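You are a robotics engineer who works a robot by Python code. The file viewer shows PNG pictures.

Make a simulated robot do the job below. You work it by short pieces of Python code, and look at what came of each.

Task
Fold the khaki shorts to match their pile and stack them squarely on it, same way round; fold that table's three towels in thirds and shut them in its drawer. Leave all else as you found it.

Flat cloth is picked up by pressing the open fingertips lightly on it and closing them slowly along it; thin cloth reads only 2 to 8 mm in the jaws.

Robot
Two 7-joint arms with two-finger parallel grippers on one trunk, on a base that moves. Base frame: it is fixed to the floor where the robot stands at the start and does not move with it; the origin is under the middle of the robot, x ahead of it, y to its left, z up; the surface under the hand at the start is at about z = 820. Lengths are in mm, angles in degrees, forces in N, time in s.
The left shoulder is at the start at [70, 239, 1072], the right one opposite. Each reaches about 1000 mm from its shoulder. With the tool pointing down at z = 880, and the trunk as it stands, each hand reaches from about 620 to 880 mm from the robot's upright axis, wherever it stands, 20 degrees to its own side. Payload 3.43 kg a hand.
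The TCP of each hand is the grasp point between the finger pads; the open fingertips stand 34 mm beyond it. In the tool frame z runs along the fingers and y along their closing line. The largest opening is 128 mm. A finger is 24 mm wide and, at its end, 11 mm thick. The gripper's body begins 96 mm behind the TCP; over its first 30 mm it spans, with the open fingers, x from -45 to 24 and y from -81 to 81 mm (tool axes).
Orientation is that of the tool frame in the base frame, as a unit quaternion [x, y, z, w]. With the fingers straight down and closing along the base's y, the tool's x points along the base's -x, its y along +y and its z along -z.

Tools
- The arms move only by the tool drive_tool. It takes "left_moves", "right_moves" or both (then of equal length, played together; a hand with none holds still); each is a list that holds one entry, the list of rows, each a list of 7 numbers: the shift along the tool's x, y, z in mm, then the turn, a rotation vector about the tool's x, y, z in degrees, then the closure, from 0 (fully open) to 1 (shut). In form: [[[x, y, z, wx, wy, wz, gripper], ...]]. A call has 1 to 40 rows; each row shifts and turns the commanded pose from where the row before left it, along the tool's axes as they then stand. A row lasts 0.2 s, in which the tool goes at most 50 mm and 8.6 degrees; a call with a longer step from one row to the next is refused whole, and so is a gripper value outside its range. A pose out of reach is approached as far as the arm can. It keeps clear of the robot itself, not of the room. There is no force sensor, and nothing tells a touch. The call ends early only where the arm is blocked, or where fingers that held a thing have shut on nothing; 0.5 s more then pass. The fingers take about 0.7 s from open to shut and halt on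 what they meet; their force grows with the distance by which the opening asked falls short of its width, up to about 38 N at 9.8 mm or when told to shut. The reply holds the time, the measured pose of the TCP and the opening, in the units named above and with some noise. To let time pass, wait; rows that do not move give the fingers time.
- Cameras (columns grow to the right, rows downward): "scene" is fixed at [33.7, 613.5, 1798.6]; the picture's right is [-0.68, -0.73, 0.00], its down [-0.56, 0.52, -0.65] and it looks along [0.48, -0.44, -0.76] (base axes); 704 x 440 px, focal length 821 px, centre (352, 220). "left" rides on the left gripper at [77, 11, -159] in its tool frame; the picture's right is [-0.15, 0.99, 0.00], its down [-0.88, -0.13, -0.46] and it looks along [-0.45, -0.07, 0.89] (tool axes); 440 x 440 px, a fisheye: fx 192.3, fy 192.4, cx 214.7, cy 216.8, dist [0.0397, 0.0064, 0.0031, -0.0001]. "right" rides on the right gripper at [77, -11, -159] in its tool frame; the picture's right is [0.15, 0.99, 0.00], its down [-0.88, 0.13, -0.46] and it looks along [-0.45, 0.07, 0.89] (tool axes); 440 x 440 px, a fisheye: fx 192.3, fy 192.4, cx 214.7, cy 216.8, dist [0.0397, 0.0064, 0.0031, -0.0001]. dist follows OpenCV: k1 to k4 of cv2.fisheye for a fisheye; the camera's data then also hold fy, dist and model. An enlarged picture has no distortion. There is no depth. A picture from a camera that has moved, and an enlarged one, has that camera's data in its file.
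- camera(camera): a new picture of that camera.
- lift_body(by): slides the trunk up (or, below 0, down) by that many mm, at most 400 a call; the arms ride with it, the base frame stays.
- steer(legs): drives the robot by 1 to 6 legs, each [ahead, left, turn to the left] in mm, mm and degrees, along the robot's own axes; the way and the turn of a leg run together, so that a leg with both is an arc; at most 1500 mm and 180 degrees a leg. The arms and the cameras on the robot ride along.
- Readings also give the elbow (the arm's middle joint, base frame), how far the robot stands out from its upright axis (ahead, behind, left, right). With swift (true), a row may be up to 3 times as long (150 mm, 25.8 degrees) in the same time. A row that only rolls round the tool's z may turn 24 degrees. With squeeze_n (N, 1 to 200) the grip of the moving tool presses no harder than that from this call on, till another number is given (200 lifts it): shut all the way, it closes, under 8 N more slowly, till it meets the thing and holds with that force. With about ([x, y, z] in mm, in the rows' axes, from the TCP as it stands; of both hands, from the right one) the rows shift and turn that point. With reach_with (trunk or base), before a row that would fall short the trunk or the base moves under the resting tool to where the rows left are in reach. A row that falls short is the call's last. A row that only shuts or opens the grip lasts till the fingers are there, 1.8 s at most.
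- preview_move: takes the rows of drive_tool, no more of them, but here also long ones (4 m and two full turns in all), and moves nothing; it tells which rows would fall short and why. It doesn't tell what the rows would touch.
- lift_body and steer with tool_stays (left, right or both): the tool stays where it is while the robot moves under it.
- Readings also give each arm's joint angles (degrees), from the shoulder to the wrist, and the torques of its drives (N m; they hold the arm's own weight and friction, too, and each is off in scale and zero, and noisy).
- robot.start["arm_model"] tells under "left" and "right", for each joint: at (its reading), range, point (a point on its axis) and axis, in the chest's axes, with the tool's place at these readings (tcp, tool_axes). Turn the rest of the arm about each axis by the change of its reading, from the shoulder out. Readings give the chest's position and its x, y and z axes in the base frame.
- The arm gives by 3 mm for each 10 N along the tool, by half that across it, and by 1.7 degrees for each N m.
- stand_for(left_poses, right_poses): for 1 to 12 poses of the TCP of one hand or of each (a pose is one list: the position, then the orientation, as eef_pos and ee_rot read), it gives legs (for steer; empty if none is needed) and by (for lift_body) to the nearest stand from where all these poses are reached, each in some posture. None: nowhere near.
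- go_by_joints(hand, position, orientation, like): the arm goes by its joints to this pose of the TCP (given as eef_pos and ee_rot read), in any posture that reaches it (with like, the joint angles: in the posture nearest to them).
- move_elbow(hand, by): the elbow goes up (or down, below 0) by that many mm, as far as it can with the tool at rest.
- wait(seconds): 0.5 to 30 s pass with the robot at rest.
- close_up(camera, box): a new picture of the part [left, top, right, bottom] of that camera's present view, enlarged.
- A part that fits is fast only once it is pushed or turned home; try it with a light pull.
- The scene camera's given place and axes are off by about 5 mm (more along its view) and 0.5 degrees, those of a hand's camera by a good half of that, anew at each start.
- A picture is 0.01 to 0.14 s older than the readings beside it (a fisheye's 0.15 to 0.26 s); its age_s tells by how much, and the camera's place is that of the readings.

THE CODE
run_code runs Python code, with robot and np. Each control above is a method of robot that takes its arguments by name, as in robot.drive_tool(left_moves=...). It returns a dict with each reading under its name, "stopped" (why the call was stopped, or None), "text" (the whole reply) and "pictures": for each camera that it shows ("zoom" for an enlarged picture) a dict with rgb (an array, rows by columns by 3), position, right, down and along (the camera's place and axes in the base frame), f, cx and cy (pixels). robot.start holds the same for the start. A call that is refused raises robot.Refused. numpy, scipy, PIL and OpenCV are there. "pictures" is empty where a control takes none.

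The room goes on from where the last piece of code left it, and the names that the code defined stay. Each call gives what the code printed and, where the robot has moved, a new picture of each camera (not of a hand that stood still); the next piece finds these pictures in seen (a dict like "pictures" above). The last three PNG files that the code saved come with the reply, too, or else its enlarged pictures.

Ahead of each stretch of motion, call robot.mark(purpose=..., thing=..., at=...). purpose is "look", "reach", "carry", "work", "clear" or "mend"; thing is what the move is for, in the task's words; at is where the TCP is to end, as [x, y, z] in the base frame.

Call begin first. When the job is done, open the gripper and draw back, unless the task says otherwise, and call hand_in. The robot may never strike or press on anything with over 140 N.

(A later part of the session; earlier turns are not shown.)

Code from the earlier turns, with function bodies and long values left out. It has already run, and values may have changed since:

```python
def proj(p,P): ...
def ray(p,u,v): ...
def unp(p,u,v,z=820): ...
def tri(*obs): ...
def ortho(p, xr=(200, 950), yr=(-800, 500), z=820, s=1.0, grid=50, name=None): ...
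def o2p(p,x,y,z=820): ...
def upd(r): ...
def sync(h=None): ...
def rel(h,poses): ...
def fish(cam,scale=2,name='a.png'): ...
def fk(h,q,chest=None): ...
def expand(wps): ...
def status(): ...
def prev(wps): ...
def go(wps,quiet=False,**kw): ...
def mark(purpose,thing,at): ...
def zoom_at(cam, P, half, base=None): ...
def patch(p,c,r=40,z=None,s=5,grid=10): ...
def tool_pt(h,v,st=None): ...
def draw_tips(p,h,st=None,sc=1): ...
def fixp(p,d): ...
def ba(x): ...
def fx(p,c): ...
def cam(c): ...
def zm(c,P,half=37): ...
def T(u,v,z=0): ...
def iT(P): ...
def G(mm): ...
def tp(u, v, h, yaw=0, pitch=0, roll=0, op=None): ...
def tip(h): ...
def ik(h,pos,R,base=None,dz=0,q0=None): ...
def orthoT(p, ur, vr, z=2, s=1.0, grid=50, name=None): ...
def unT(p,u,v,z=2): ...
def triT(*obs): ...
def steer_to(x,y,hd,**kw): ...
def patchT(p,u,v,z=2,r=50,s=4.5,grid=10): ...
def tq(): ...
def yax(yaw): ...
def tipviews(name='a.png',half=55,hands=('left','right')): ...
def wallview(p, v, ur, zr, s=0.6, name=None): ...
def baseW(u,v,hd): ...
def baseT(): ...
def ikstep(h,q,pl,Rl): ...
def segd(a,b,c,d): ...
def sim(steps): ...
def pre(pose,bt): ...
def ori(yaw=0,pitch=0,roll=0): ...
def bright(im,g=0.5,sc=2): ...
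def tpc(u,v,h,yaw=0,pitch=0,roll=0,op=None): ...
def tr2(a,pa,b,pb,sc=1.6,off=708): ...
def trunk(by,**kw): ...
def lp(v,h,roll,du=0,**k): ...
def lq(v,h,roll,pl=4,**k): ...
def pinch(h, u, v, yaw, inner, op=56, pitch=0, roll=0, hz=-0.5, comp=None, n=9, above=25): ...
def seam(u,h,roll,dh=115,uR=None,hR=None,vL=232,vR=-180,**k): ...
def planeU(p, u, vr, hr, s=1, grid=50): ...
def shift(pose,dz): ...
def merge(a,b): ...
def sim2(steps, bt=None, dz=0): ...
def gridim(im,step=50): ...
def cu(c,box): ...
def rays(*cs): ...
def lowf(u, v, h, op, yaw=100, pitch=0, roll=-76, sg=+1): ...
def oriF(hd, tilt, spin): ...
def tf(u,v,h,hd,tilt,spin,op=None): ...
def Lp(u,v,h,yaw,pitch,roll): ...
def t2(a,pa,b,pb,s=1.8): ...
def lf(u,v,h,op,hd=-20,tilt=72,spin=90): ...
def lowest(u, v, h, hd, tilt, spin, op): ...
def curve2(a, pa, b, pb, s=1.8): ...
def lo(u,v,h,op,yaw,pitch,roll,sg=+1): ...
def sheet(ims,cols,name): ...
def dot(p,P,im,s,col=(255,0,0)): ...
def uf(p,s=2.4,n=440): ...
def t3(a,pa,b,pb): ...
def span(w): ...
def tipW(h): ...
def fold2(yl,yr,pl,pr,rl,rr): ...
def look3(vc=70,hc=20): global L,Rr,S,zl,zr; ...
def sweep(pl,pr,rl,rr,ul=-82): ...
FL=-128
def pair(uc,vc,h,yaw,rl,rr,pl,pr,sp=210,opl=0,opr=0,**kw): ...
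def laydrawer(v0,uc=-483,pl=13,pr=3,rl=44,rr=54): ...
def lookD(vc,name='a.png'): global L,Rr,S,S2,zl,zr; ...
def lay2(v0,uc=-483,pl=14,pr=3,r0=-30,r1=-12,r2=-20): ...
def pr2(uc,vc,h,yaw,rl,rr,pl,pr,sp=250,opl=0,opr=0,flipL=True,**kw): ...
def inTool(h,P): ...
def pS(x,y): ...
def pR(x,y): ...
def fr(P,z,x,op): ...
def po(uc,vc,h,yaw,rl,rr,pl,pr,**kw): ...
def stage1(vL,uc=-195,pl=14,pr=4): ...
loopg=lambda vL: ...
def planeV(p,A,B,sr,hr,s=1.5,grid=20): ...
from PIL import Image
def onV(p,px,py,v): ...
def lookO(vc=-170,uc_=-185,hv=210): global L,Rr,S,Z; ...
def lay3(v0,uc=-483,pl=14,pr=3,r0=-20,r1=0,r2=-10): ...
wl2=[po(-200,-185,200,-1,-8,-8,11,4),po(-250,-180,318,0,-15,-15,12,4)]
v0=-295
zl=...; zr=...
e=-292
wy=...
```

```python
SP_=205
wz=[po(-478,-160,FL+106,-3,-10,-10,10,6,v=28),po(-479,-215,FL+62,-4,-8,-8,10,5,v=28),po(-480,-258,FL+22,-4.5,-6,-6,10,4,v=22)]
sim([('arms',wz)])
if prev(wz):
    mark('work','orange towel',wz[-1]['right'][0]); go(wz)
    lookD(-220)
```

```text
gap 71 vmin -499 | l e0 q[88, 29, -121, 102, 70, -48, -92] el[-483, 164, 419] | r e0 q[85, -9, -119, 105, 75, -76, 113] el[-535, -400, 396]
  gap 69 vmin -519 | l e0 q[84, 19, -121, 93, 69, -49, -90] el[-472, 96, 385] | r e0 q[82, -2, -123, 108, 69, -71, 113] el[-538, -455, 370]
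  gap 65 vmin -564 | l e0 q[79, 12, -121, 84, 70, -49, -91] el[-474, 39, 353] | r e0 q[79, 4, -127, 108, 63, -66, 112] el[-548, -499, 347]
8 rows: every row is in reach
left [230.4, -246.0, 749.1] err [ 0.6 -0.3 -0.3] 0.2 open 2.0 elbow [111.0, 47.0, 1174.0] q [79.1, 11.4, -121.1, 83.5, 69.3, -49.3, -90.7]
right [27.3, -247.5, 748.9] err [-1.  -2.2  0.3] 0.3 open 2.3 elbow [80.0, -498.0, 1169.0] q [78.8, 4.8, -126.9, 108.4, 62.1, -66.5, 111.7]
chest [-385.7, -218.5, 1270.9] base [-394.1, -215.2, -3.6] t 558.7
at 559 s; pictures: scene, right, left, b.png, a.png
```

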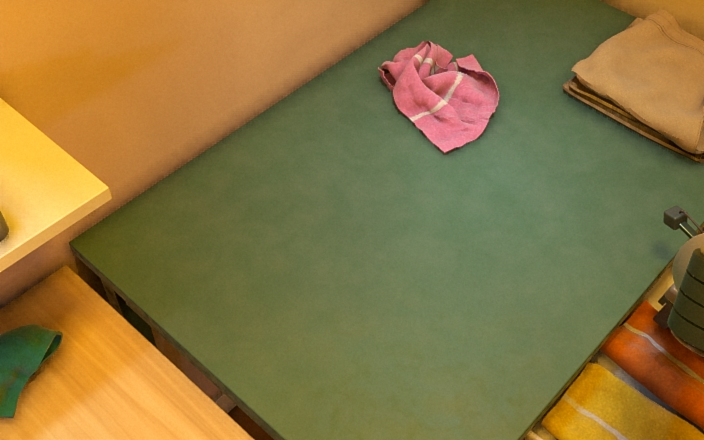

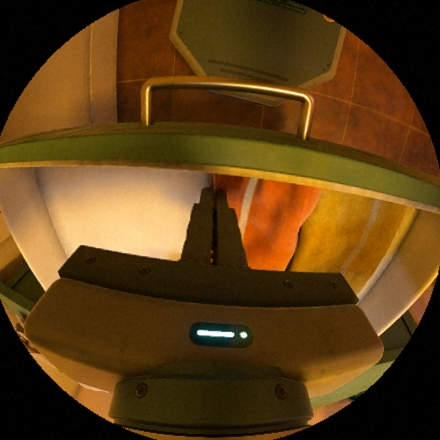

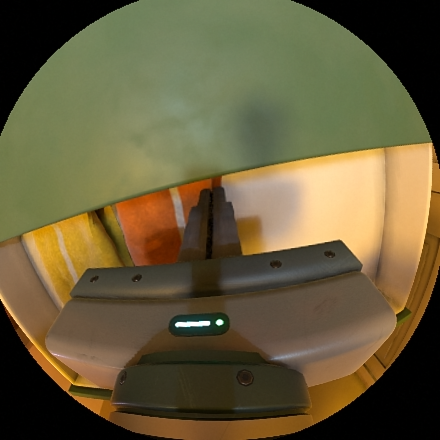

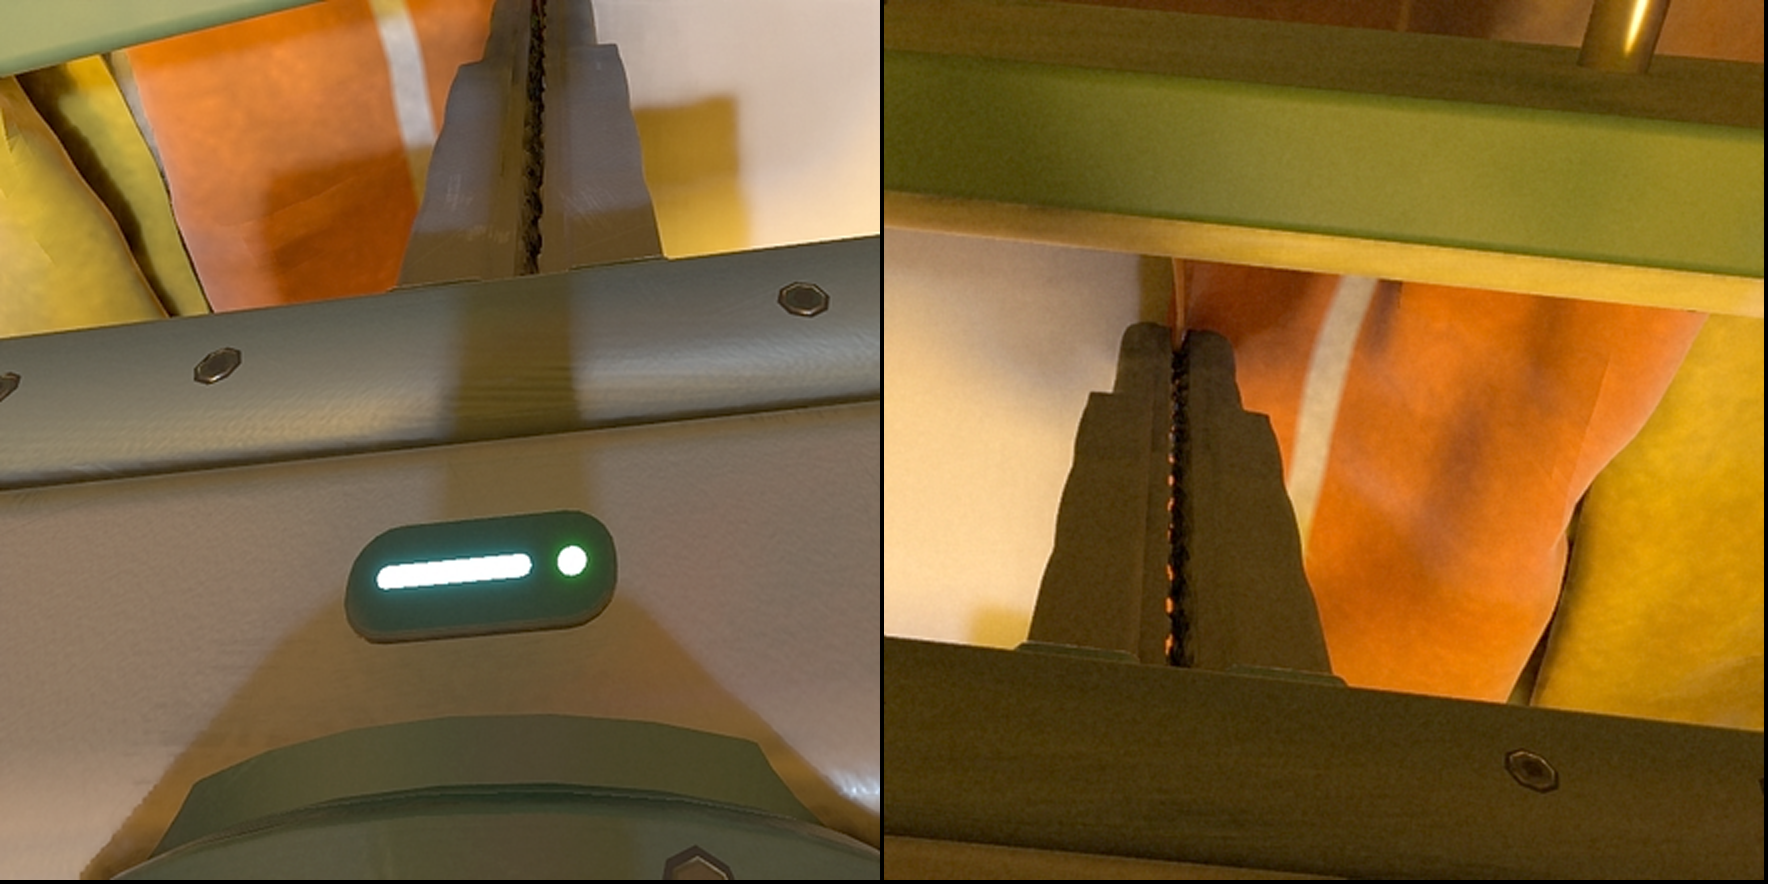

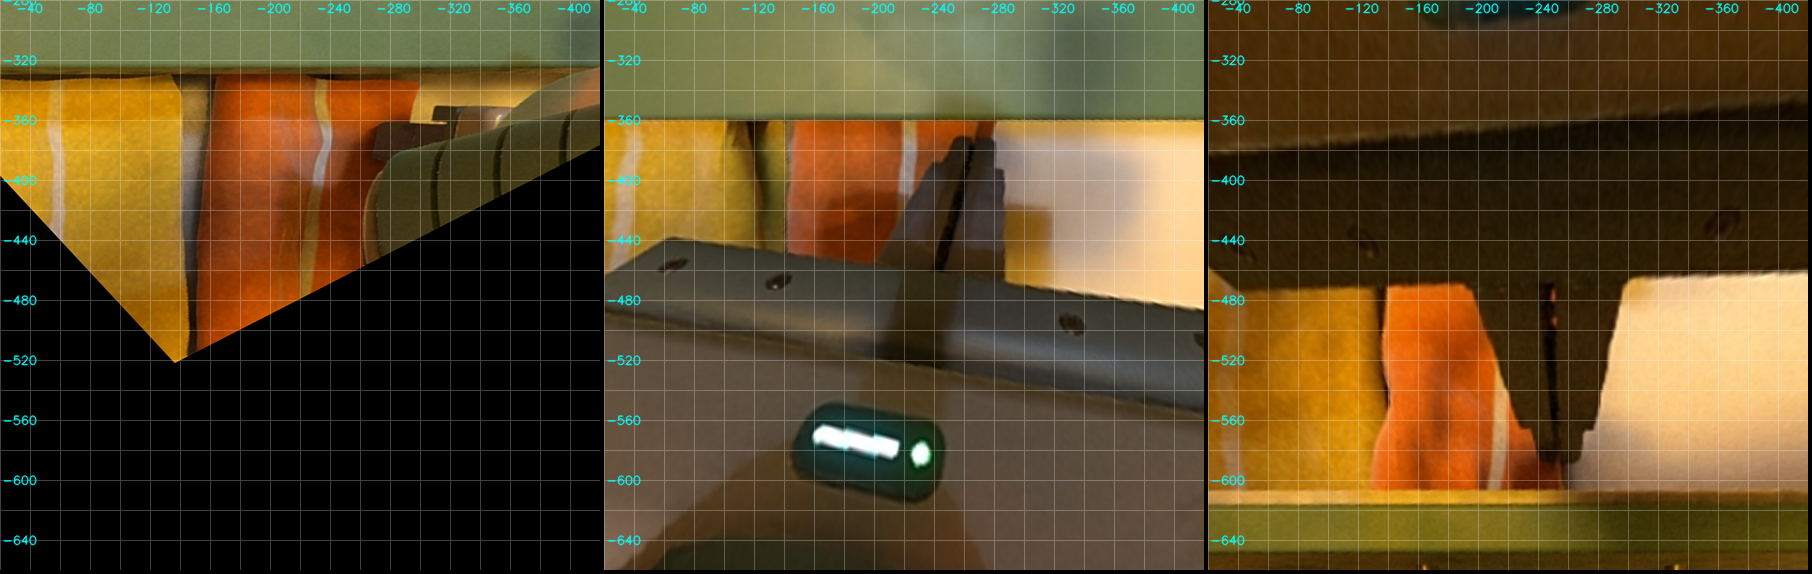

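```python
wr=[po(-480,-259,FL+15,-4.5,-6,-6,10,4,v=10),po(-480,-264,FL+15,-4.5,-6,-6,10,4,opl=30,opr=30,n=3),po(-481,-290,FL+20,-4.5,-6,-6,10,4,opl=44,opr=44,n=2),po(-481,-292,FL+70,-4,-4,-4,10,5,opl=44,opr=44),po(-470,-270,70,-2,0,0,12,8,opl=44,opr=44)]
if prev(wr):
    mark('clear','orange towel',wr[-1]['right'][0]); go(wr)
    lookD(-200)
```

```text
11 rows: every row is in reach
left [239.8, -257.0, 926.1] err [ 0.4 -0.7  0.3] 0.3 open 44.4 elbow [121.0, 41.0, 1302.0] q [96.2, 10.9, -116.5, 93.9, 81.1, -64.1, -87.5]
right [35.9, -268.1, 924.9] err [-1.1 -3.3 -0.4] 0.2 open 44.4 elbow [79.0, -572.0, 1287.0] q [94.1, 15.2, -114.8, 128.2, 69.8, -71.9, 111.3]
chest [-386.0, -219.3, 1270.4] base [-394.1, -215.2, -3.7] t 561.5
at 561 s; pictures: scene, right, left, b.png, a.png
```

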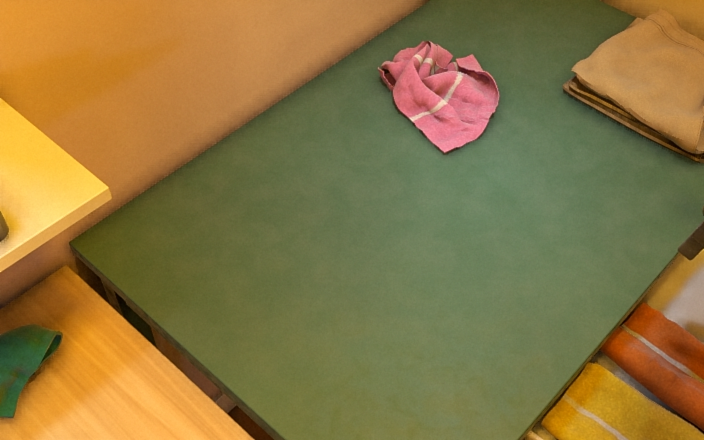

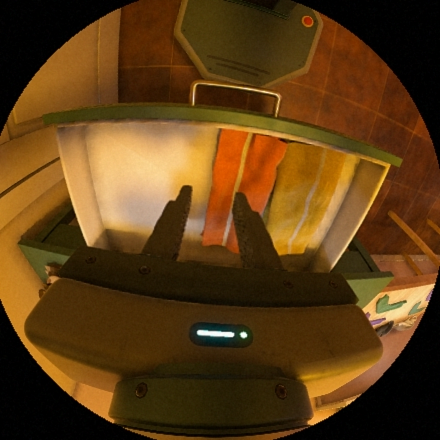

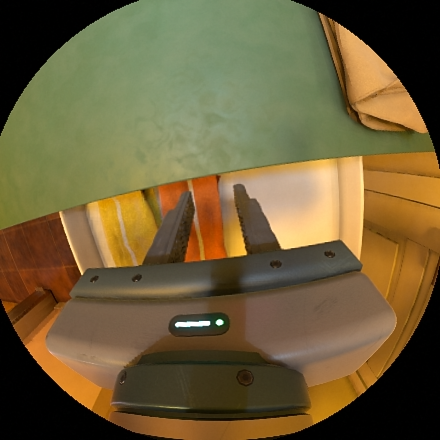

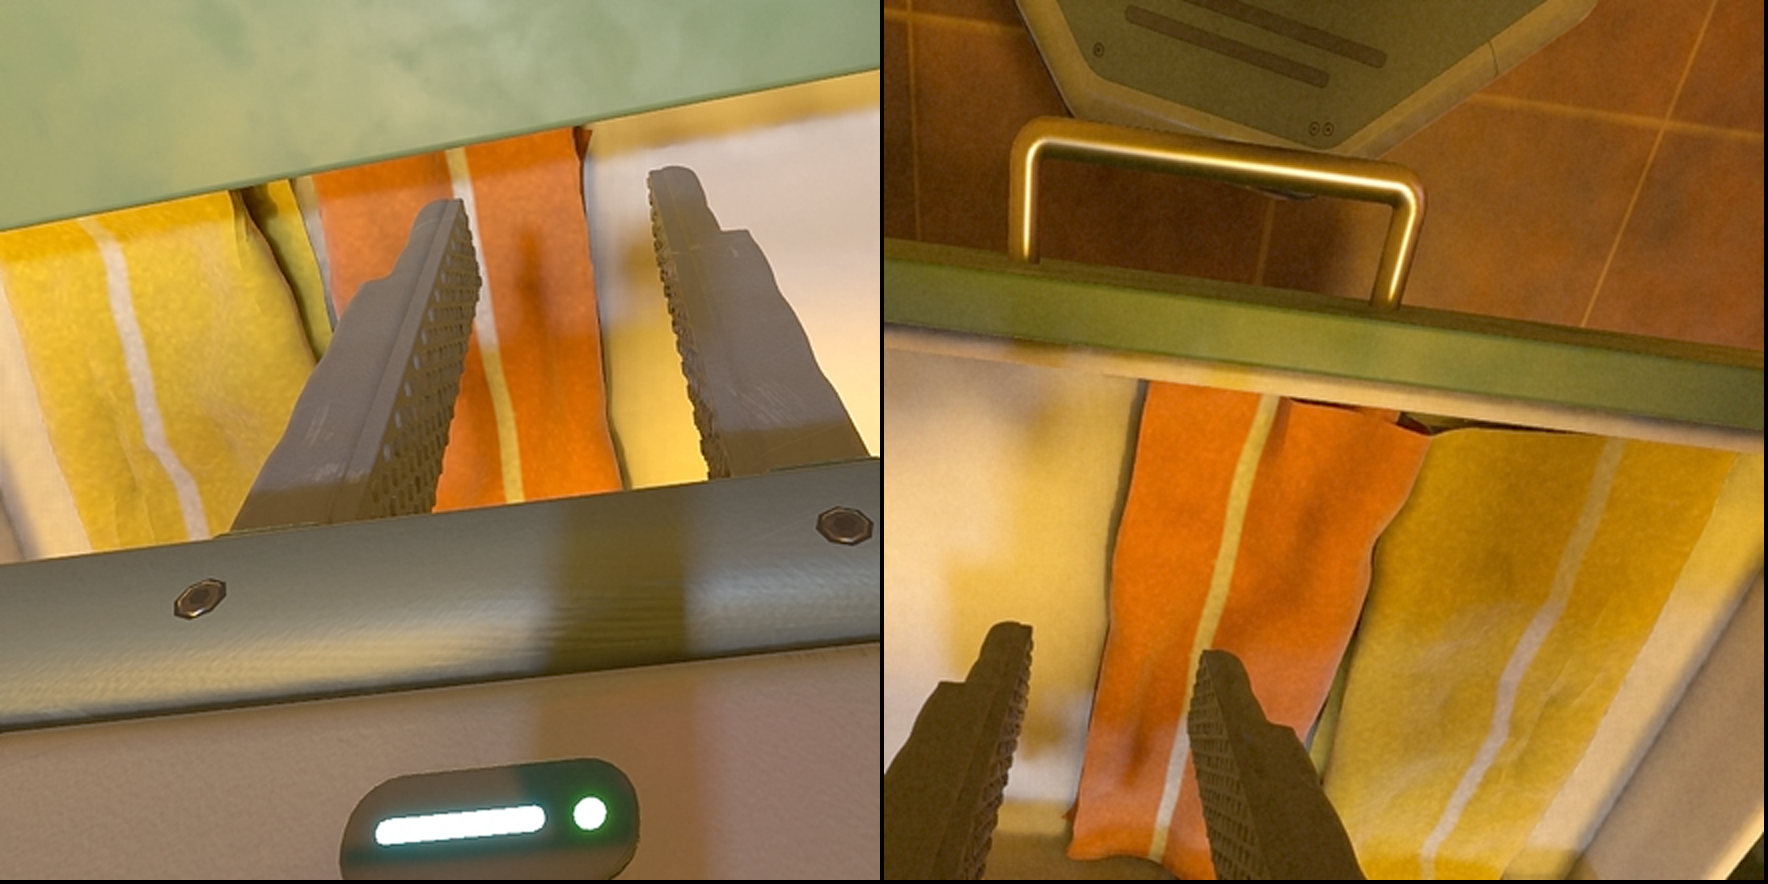

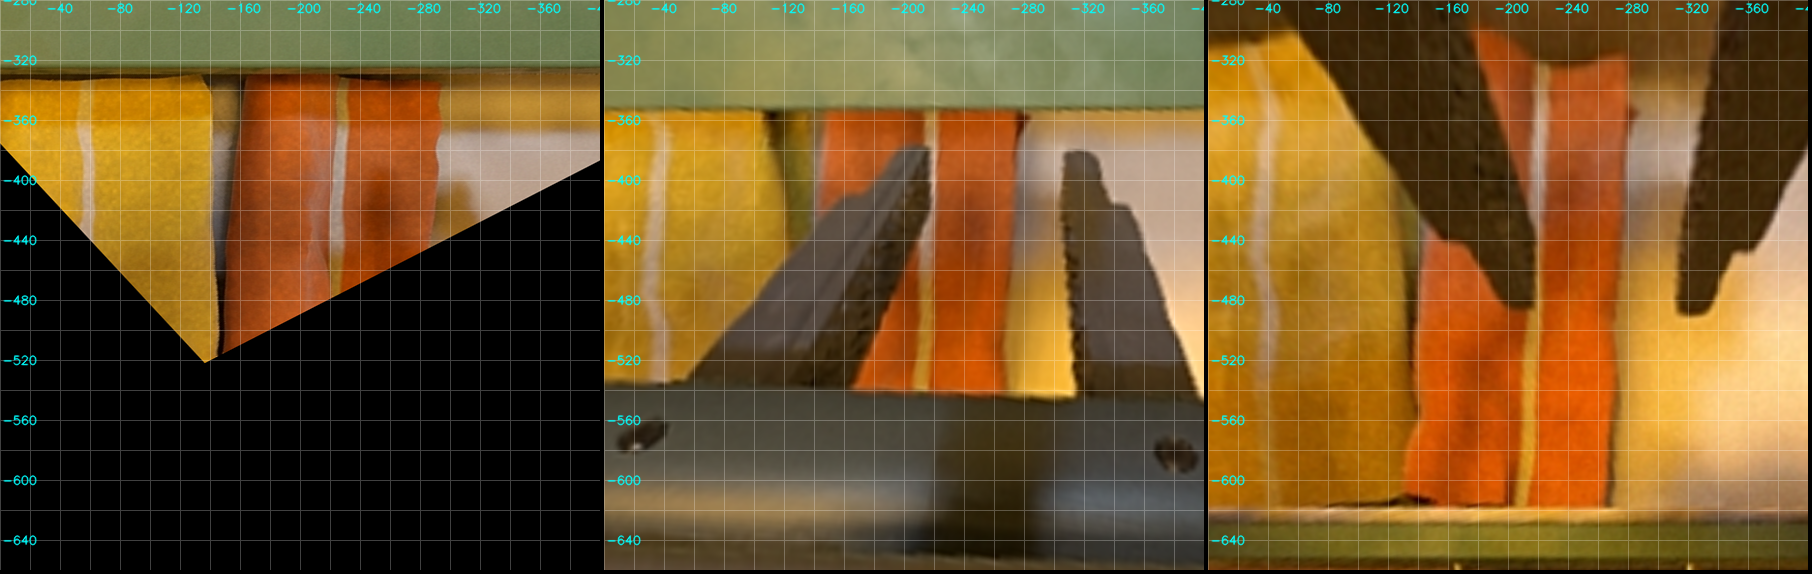

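```python
a=zm('right',T(-345,-215,FL+10),22); b=zm('right',T(-610,-200,FL+10),35); c=zm('scene',T(-380,-215,FL+10),55); d=zm('scene',T(150,-340,10),72)
sheet([bright(a['rgb'],0.6,2),bright(b['rgb'],0.6,2)],2,'b.png')
sheet([bright(c['rgb'],0.7,2)],1,'c.png')
sheet([bright(d['rgb'],0.9,2)],1,'d.png'); Pk=d
```

```text
at 561 s; pictures: b.png, c.png, d.png
```

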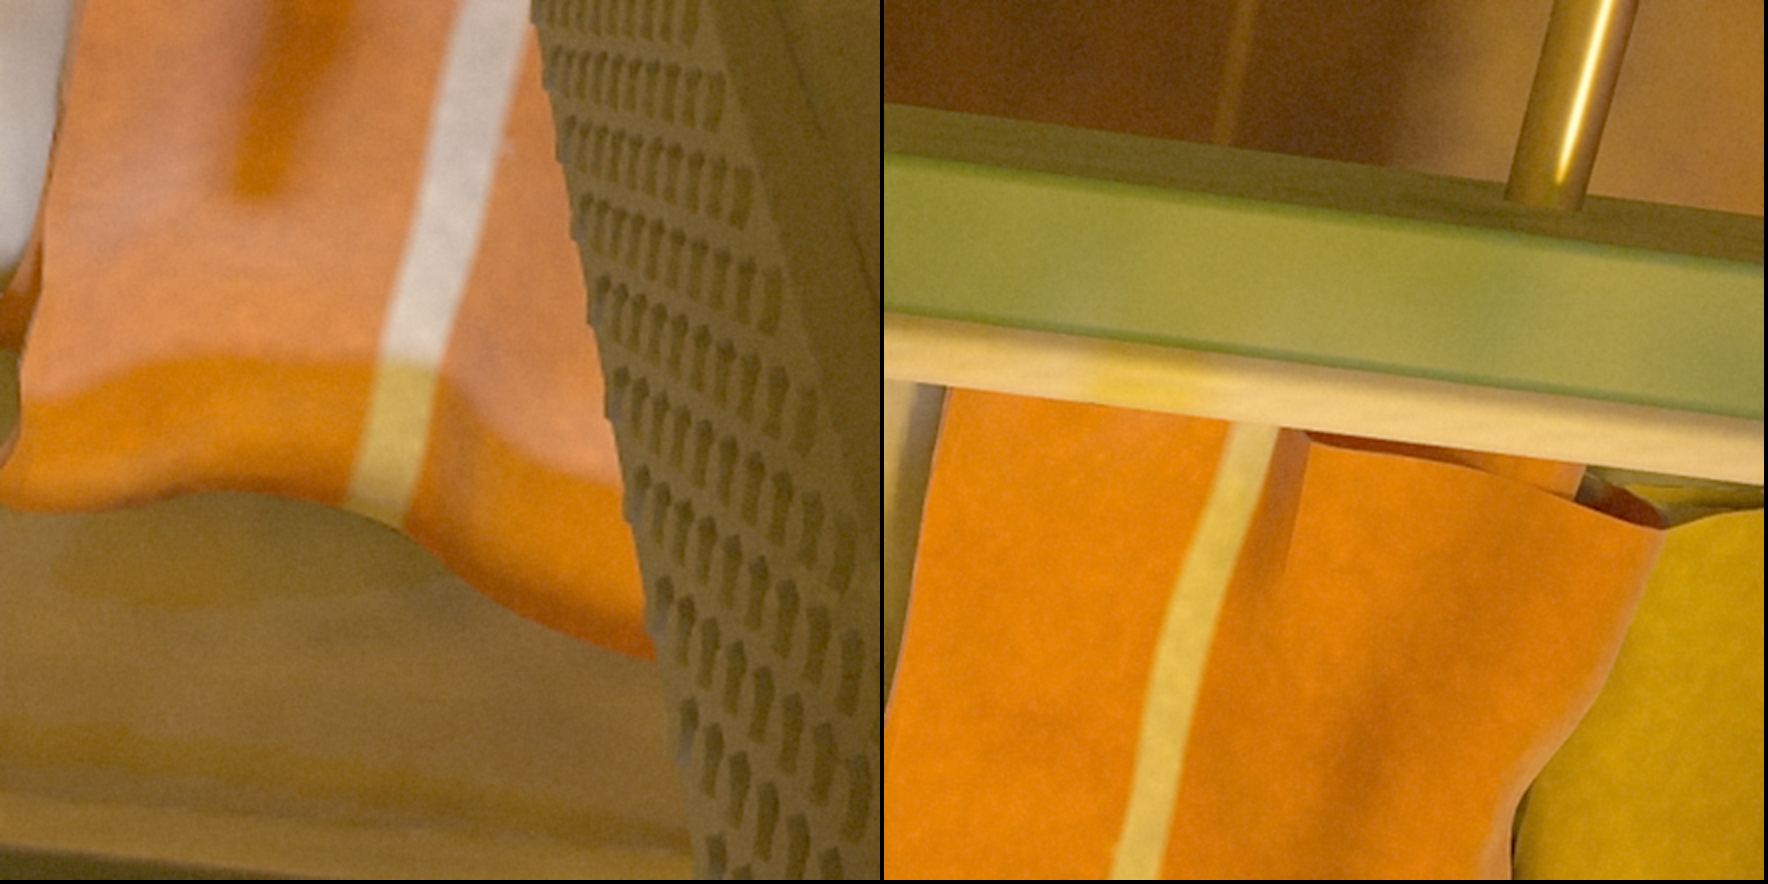

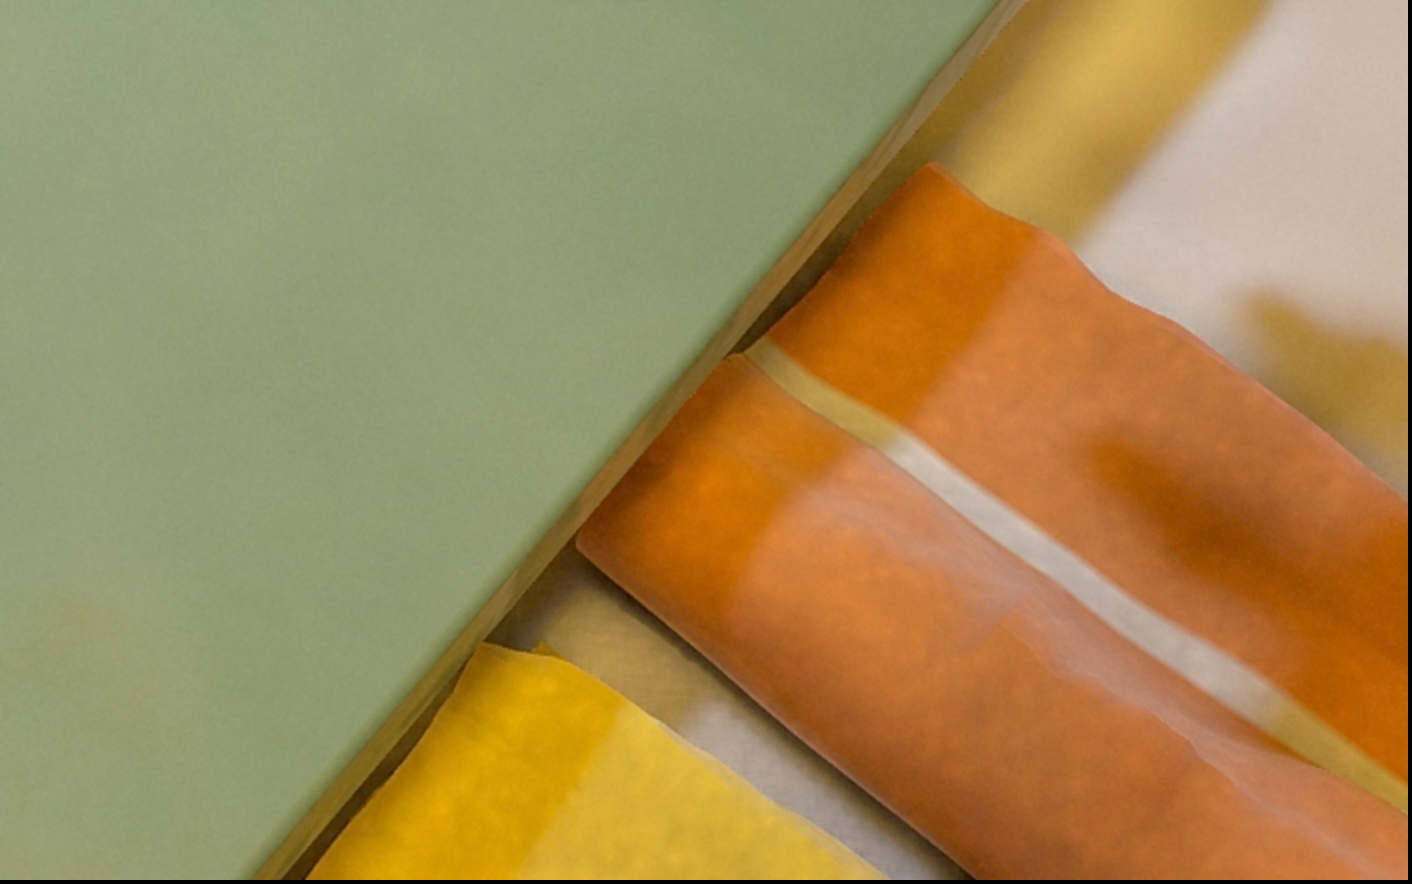

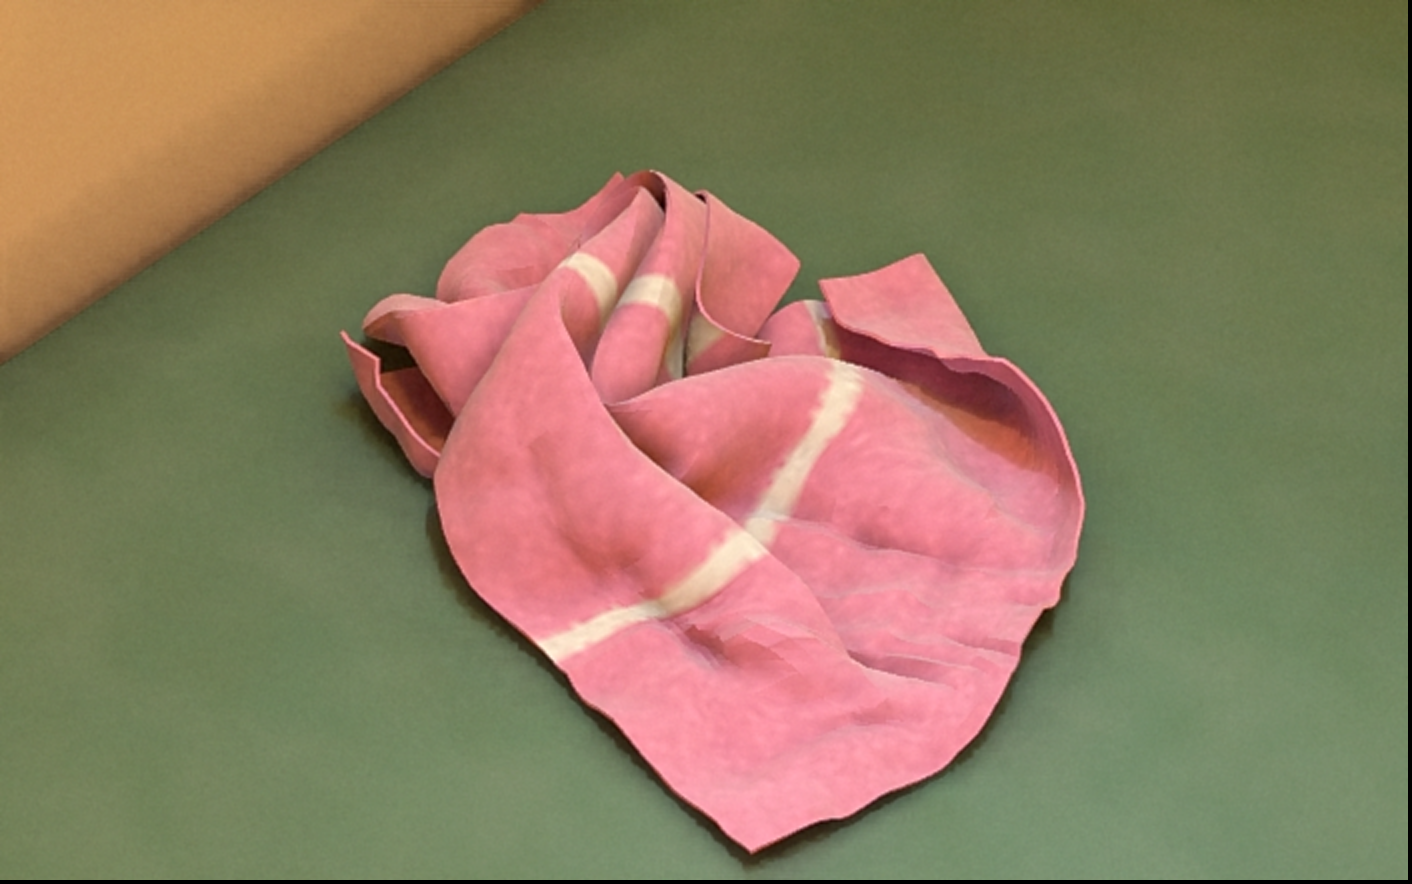

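```python
print('stripe far end',t3(c,(758/2,345/2),a,(375/2,515/2)))
for pa in ((460,575),(500,600),(540,622),(600,645),(650,658)):
    print(pa,t3(c,(735/2,355/2),a,(pa[0]/2,pa[1]/2)))
print('nose far',t3(c,(933/2,163/2),a,(2/2,500/2)))
a2=zm('right',T(-345,-190,FL+10),40); l2=zm('left',T(-400,-190,FL+10),45)
sheet([bright(a2['rgb'],0.6,2),bright(l2['rgb'],0.7,2)],2,'b.png')
```

```text
stripe far end ([-334.0, -222.0, -112.0], 1.2)
(460, 575) ([-333.0, -209.0, -102.0], 1.4)
(500, 600) ([-335.0, -204.0, -96.0], 0.9)
(540, 622) ([-336.0, -199.0, -90.0], 0.3)
(600, 645) ([-338.0, -192.0, -82.0], 1.1)
(650, 658) ([-340.0, -187.0, -77.0], 2.7)
nose far ([-338.0, -278.0, -103.0], 1.2)
at 561 s; pictures: b.png
```

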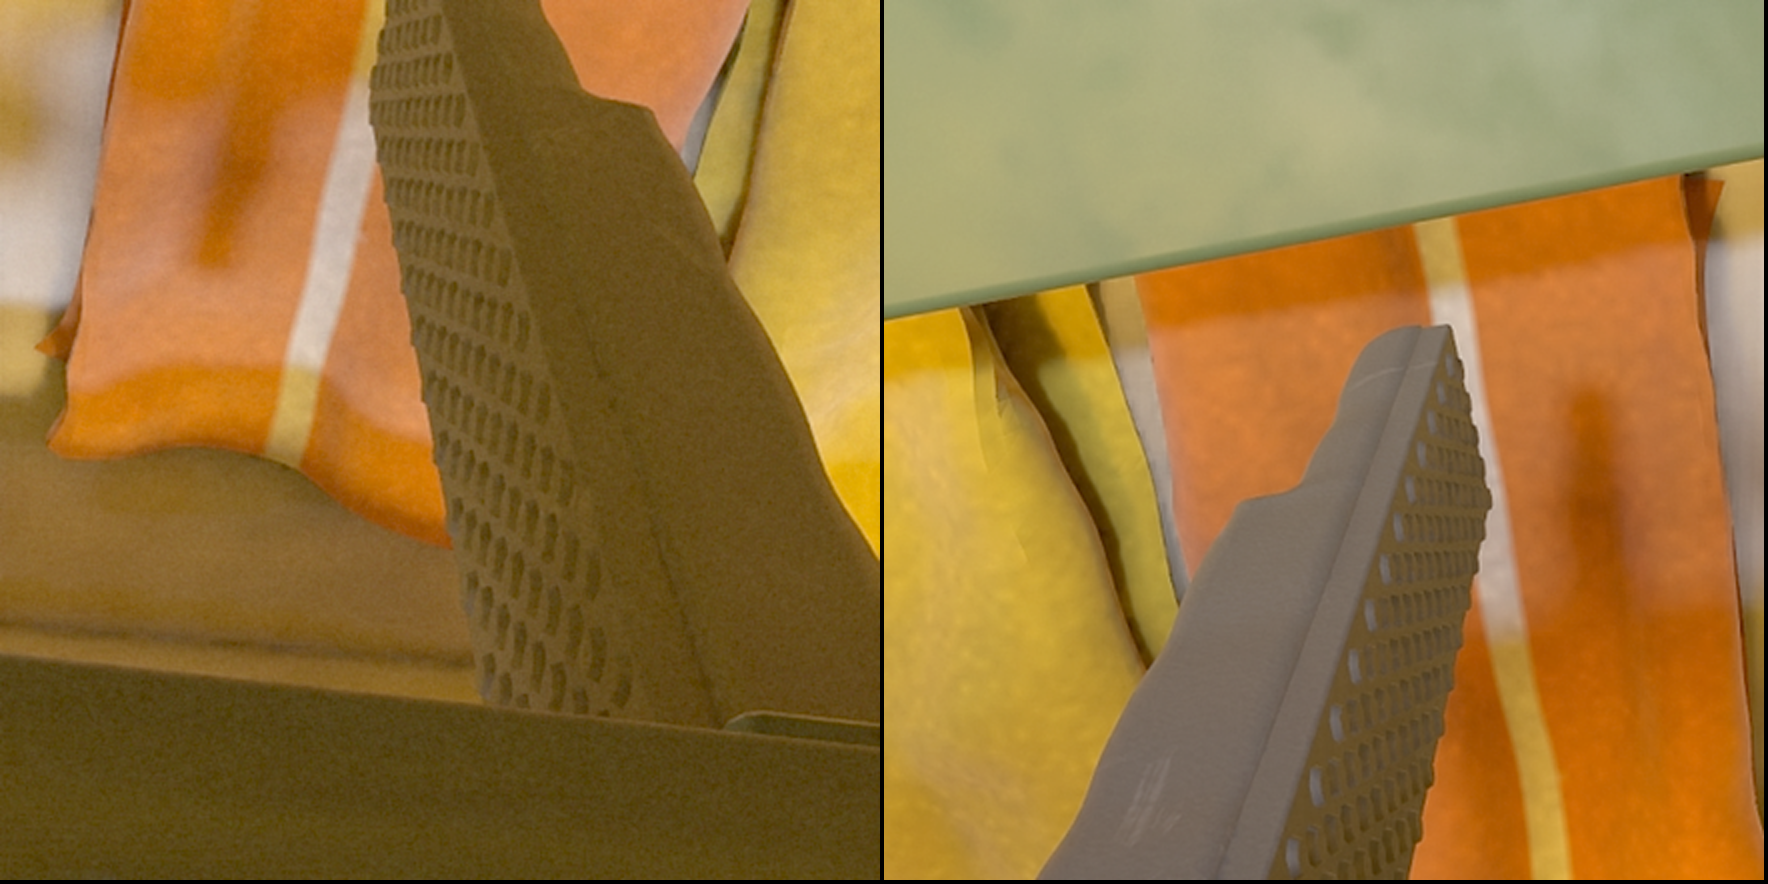

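```python
SP_=172
def pp(v,h,**kw): return po(-478,v,h,-4,0,0,10,5,opl=18,opr=18,**kw)
wp=[pp(-176,FL+55),pp(-178,FL+9,v=16),pp(-193,FL+9,v=8),pp(-195,FL+60,v=30)]
we=[po(-465,-215,70,-2,0,0,12,8,opl=44,opr=44)]
sim([('arms',wp+we)])
```

```text
Traceback (most recent call last):
  File "code287", line 3, in <module>
    wp=[pp(-176,FL+55),pp(-178,FL+9,v=16),pp(-193,FL+9,v=8),pp(-195,FL+60,v=30)]
                       ~~^^^^^^^^^^^^^^^^
TypeError: pp() got multiple values for argument 'v'
at 561 s; pictures: none, as the robot has not moved
```

```python
def pp(vc,h,**kw): return po(-478,vc,h,-4,0,0,10,5,opl=18,opr=18,**kw)
wp=[pp(-178,FL+55),pp(-178,FL+9,v=16),pp(-193,FL+9,v=8),pp(-195,FL+60,v=30)]
we=[po(-460,-215,70,-2,0,0,12,8,opl=44,opr=44)]
sim([('arms',[pp(-235,30)]+wp+we)]); prev([pp(-235,30)]+wp+we)
```

```text
gap 37 vmin -620 | l e0 q[94, 15, -119, 99, 78, -62, -87] el[-465, 59, 458] | r e0 q[89, 9, -115, 119, 72, -70, 110] el[-544, -536, 430]
  gap 37 vmin -579 | l e0 q[85, 19, -125, 96, 68, -55, -87] el[-471, 91, 394] | r e0 q[79, 0, -120, 105, 65, -67, 110] el[-544, -470, 348]
  gap 37 vmin -533 | l e0 q[81, 17, -126, 91, 65, -52, -87] el[-475, 81, 361] | r e0 q[74, 0, -122, 100, 61, -64, 109] el[-552, -464, 316]
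  gap 37 vmin -542 | l e0 q[80, 15, -125, 90, 66, -52, -87] el[-474, 68, 358] | r e0 q[75, 1, -123, 102, 61, -64, 109] el[-553, -477, 318]
  gap 37 vmin -551 | l e0 q[85, 17, -124, 95, 69, -55, -87] el[-469, 77, 395] | r e0 q[80, 3, -120, 107, 64, -67, 110] el[-544, -486, 354]
  gap 38 vmin -587 | l e0 q[98, 18, -118, 101, 79, -63, -87] el[-469, 84, 488] | r e0 q[94, 8, -112, 119, 75, -72, 108] el[-541, -523, 462]
16 rows: every row is in reach
at 561 s; pictures: scene
```

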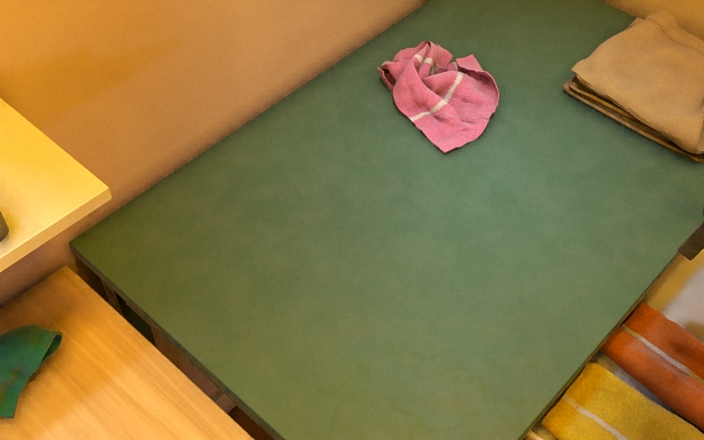

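```python
we=[po(-460,-235,70,-2,0,0,12,8,opl=44,opr=44)]
mark('work','orange towel',wp[2]['right'][0]); go([pp(-225,10)]+wp[:3],quiet=True)
mark('clear','orange towel',we[0]['right'][0]); go(wp[3:]+we)
lookD(-200)
a=zm('right',T(-345,-205,FL+10),35); b=zm('right',T(-610,-200,FL+10),38); c=zm('scene',T(-380,-215,FL+10),55)
sheet([bright(a['rgb'],0.6,2),bright(b['rgb'],0.6,2)],2,'b.png')
sheet([bright(c['rgb'],0.7,2)],1,'c.png')
```

```text
left [230.8, -222.4, 925.5] err [ 0.6 -1.1 -0.3] 0.2 open 44.4 elbow [118.0, 74.0, 1307.0] q [97.0, 15.2, -117.6, 99.0, 79.6, -63.7, -86.9]
right [59.8, -231.4, 925.1] err [-0.9 -3.  -0.2] 0.1 open 44.1 elbow [86.0, -541.0, 1285.0] q [93.6, 11.0, -112.9, 121.4, 72.7, -71.6, 108.2]
chest [-385.2, -218.7, 1270.6] base [-394.1, -215.2, -3.6] t 566.1
at 566 s; pictures: scene, right, left, a.png, b.png, c.png
```

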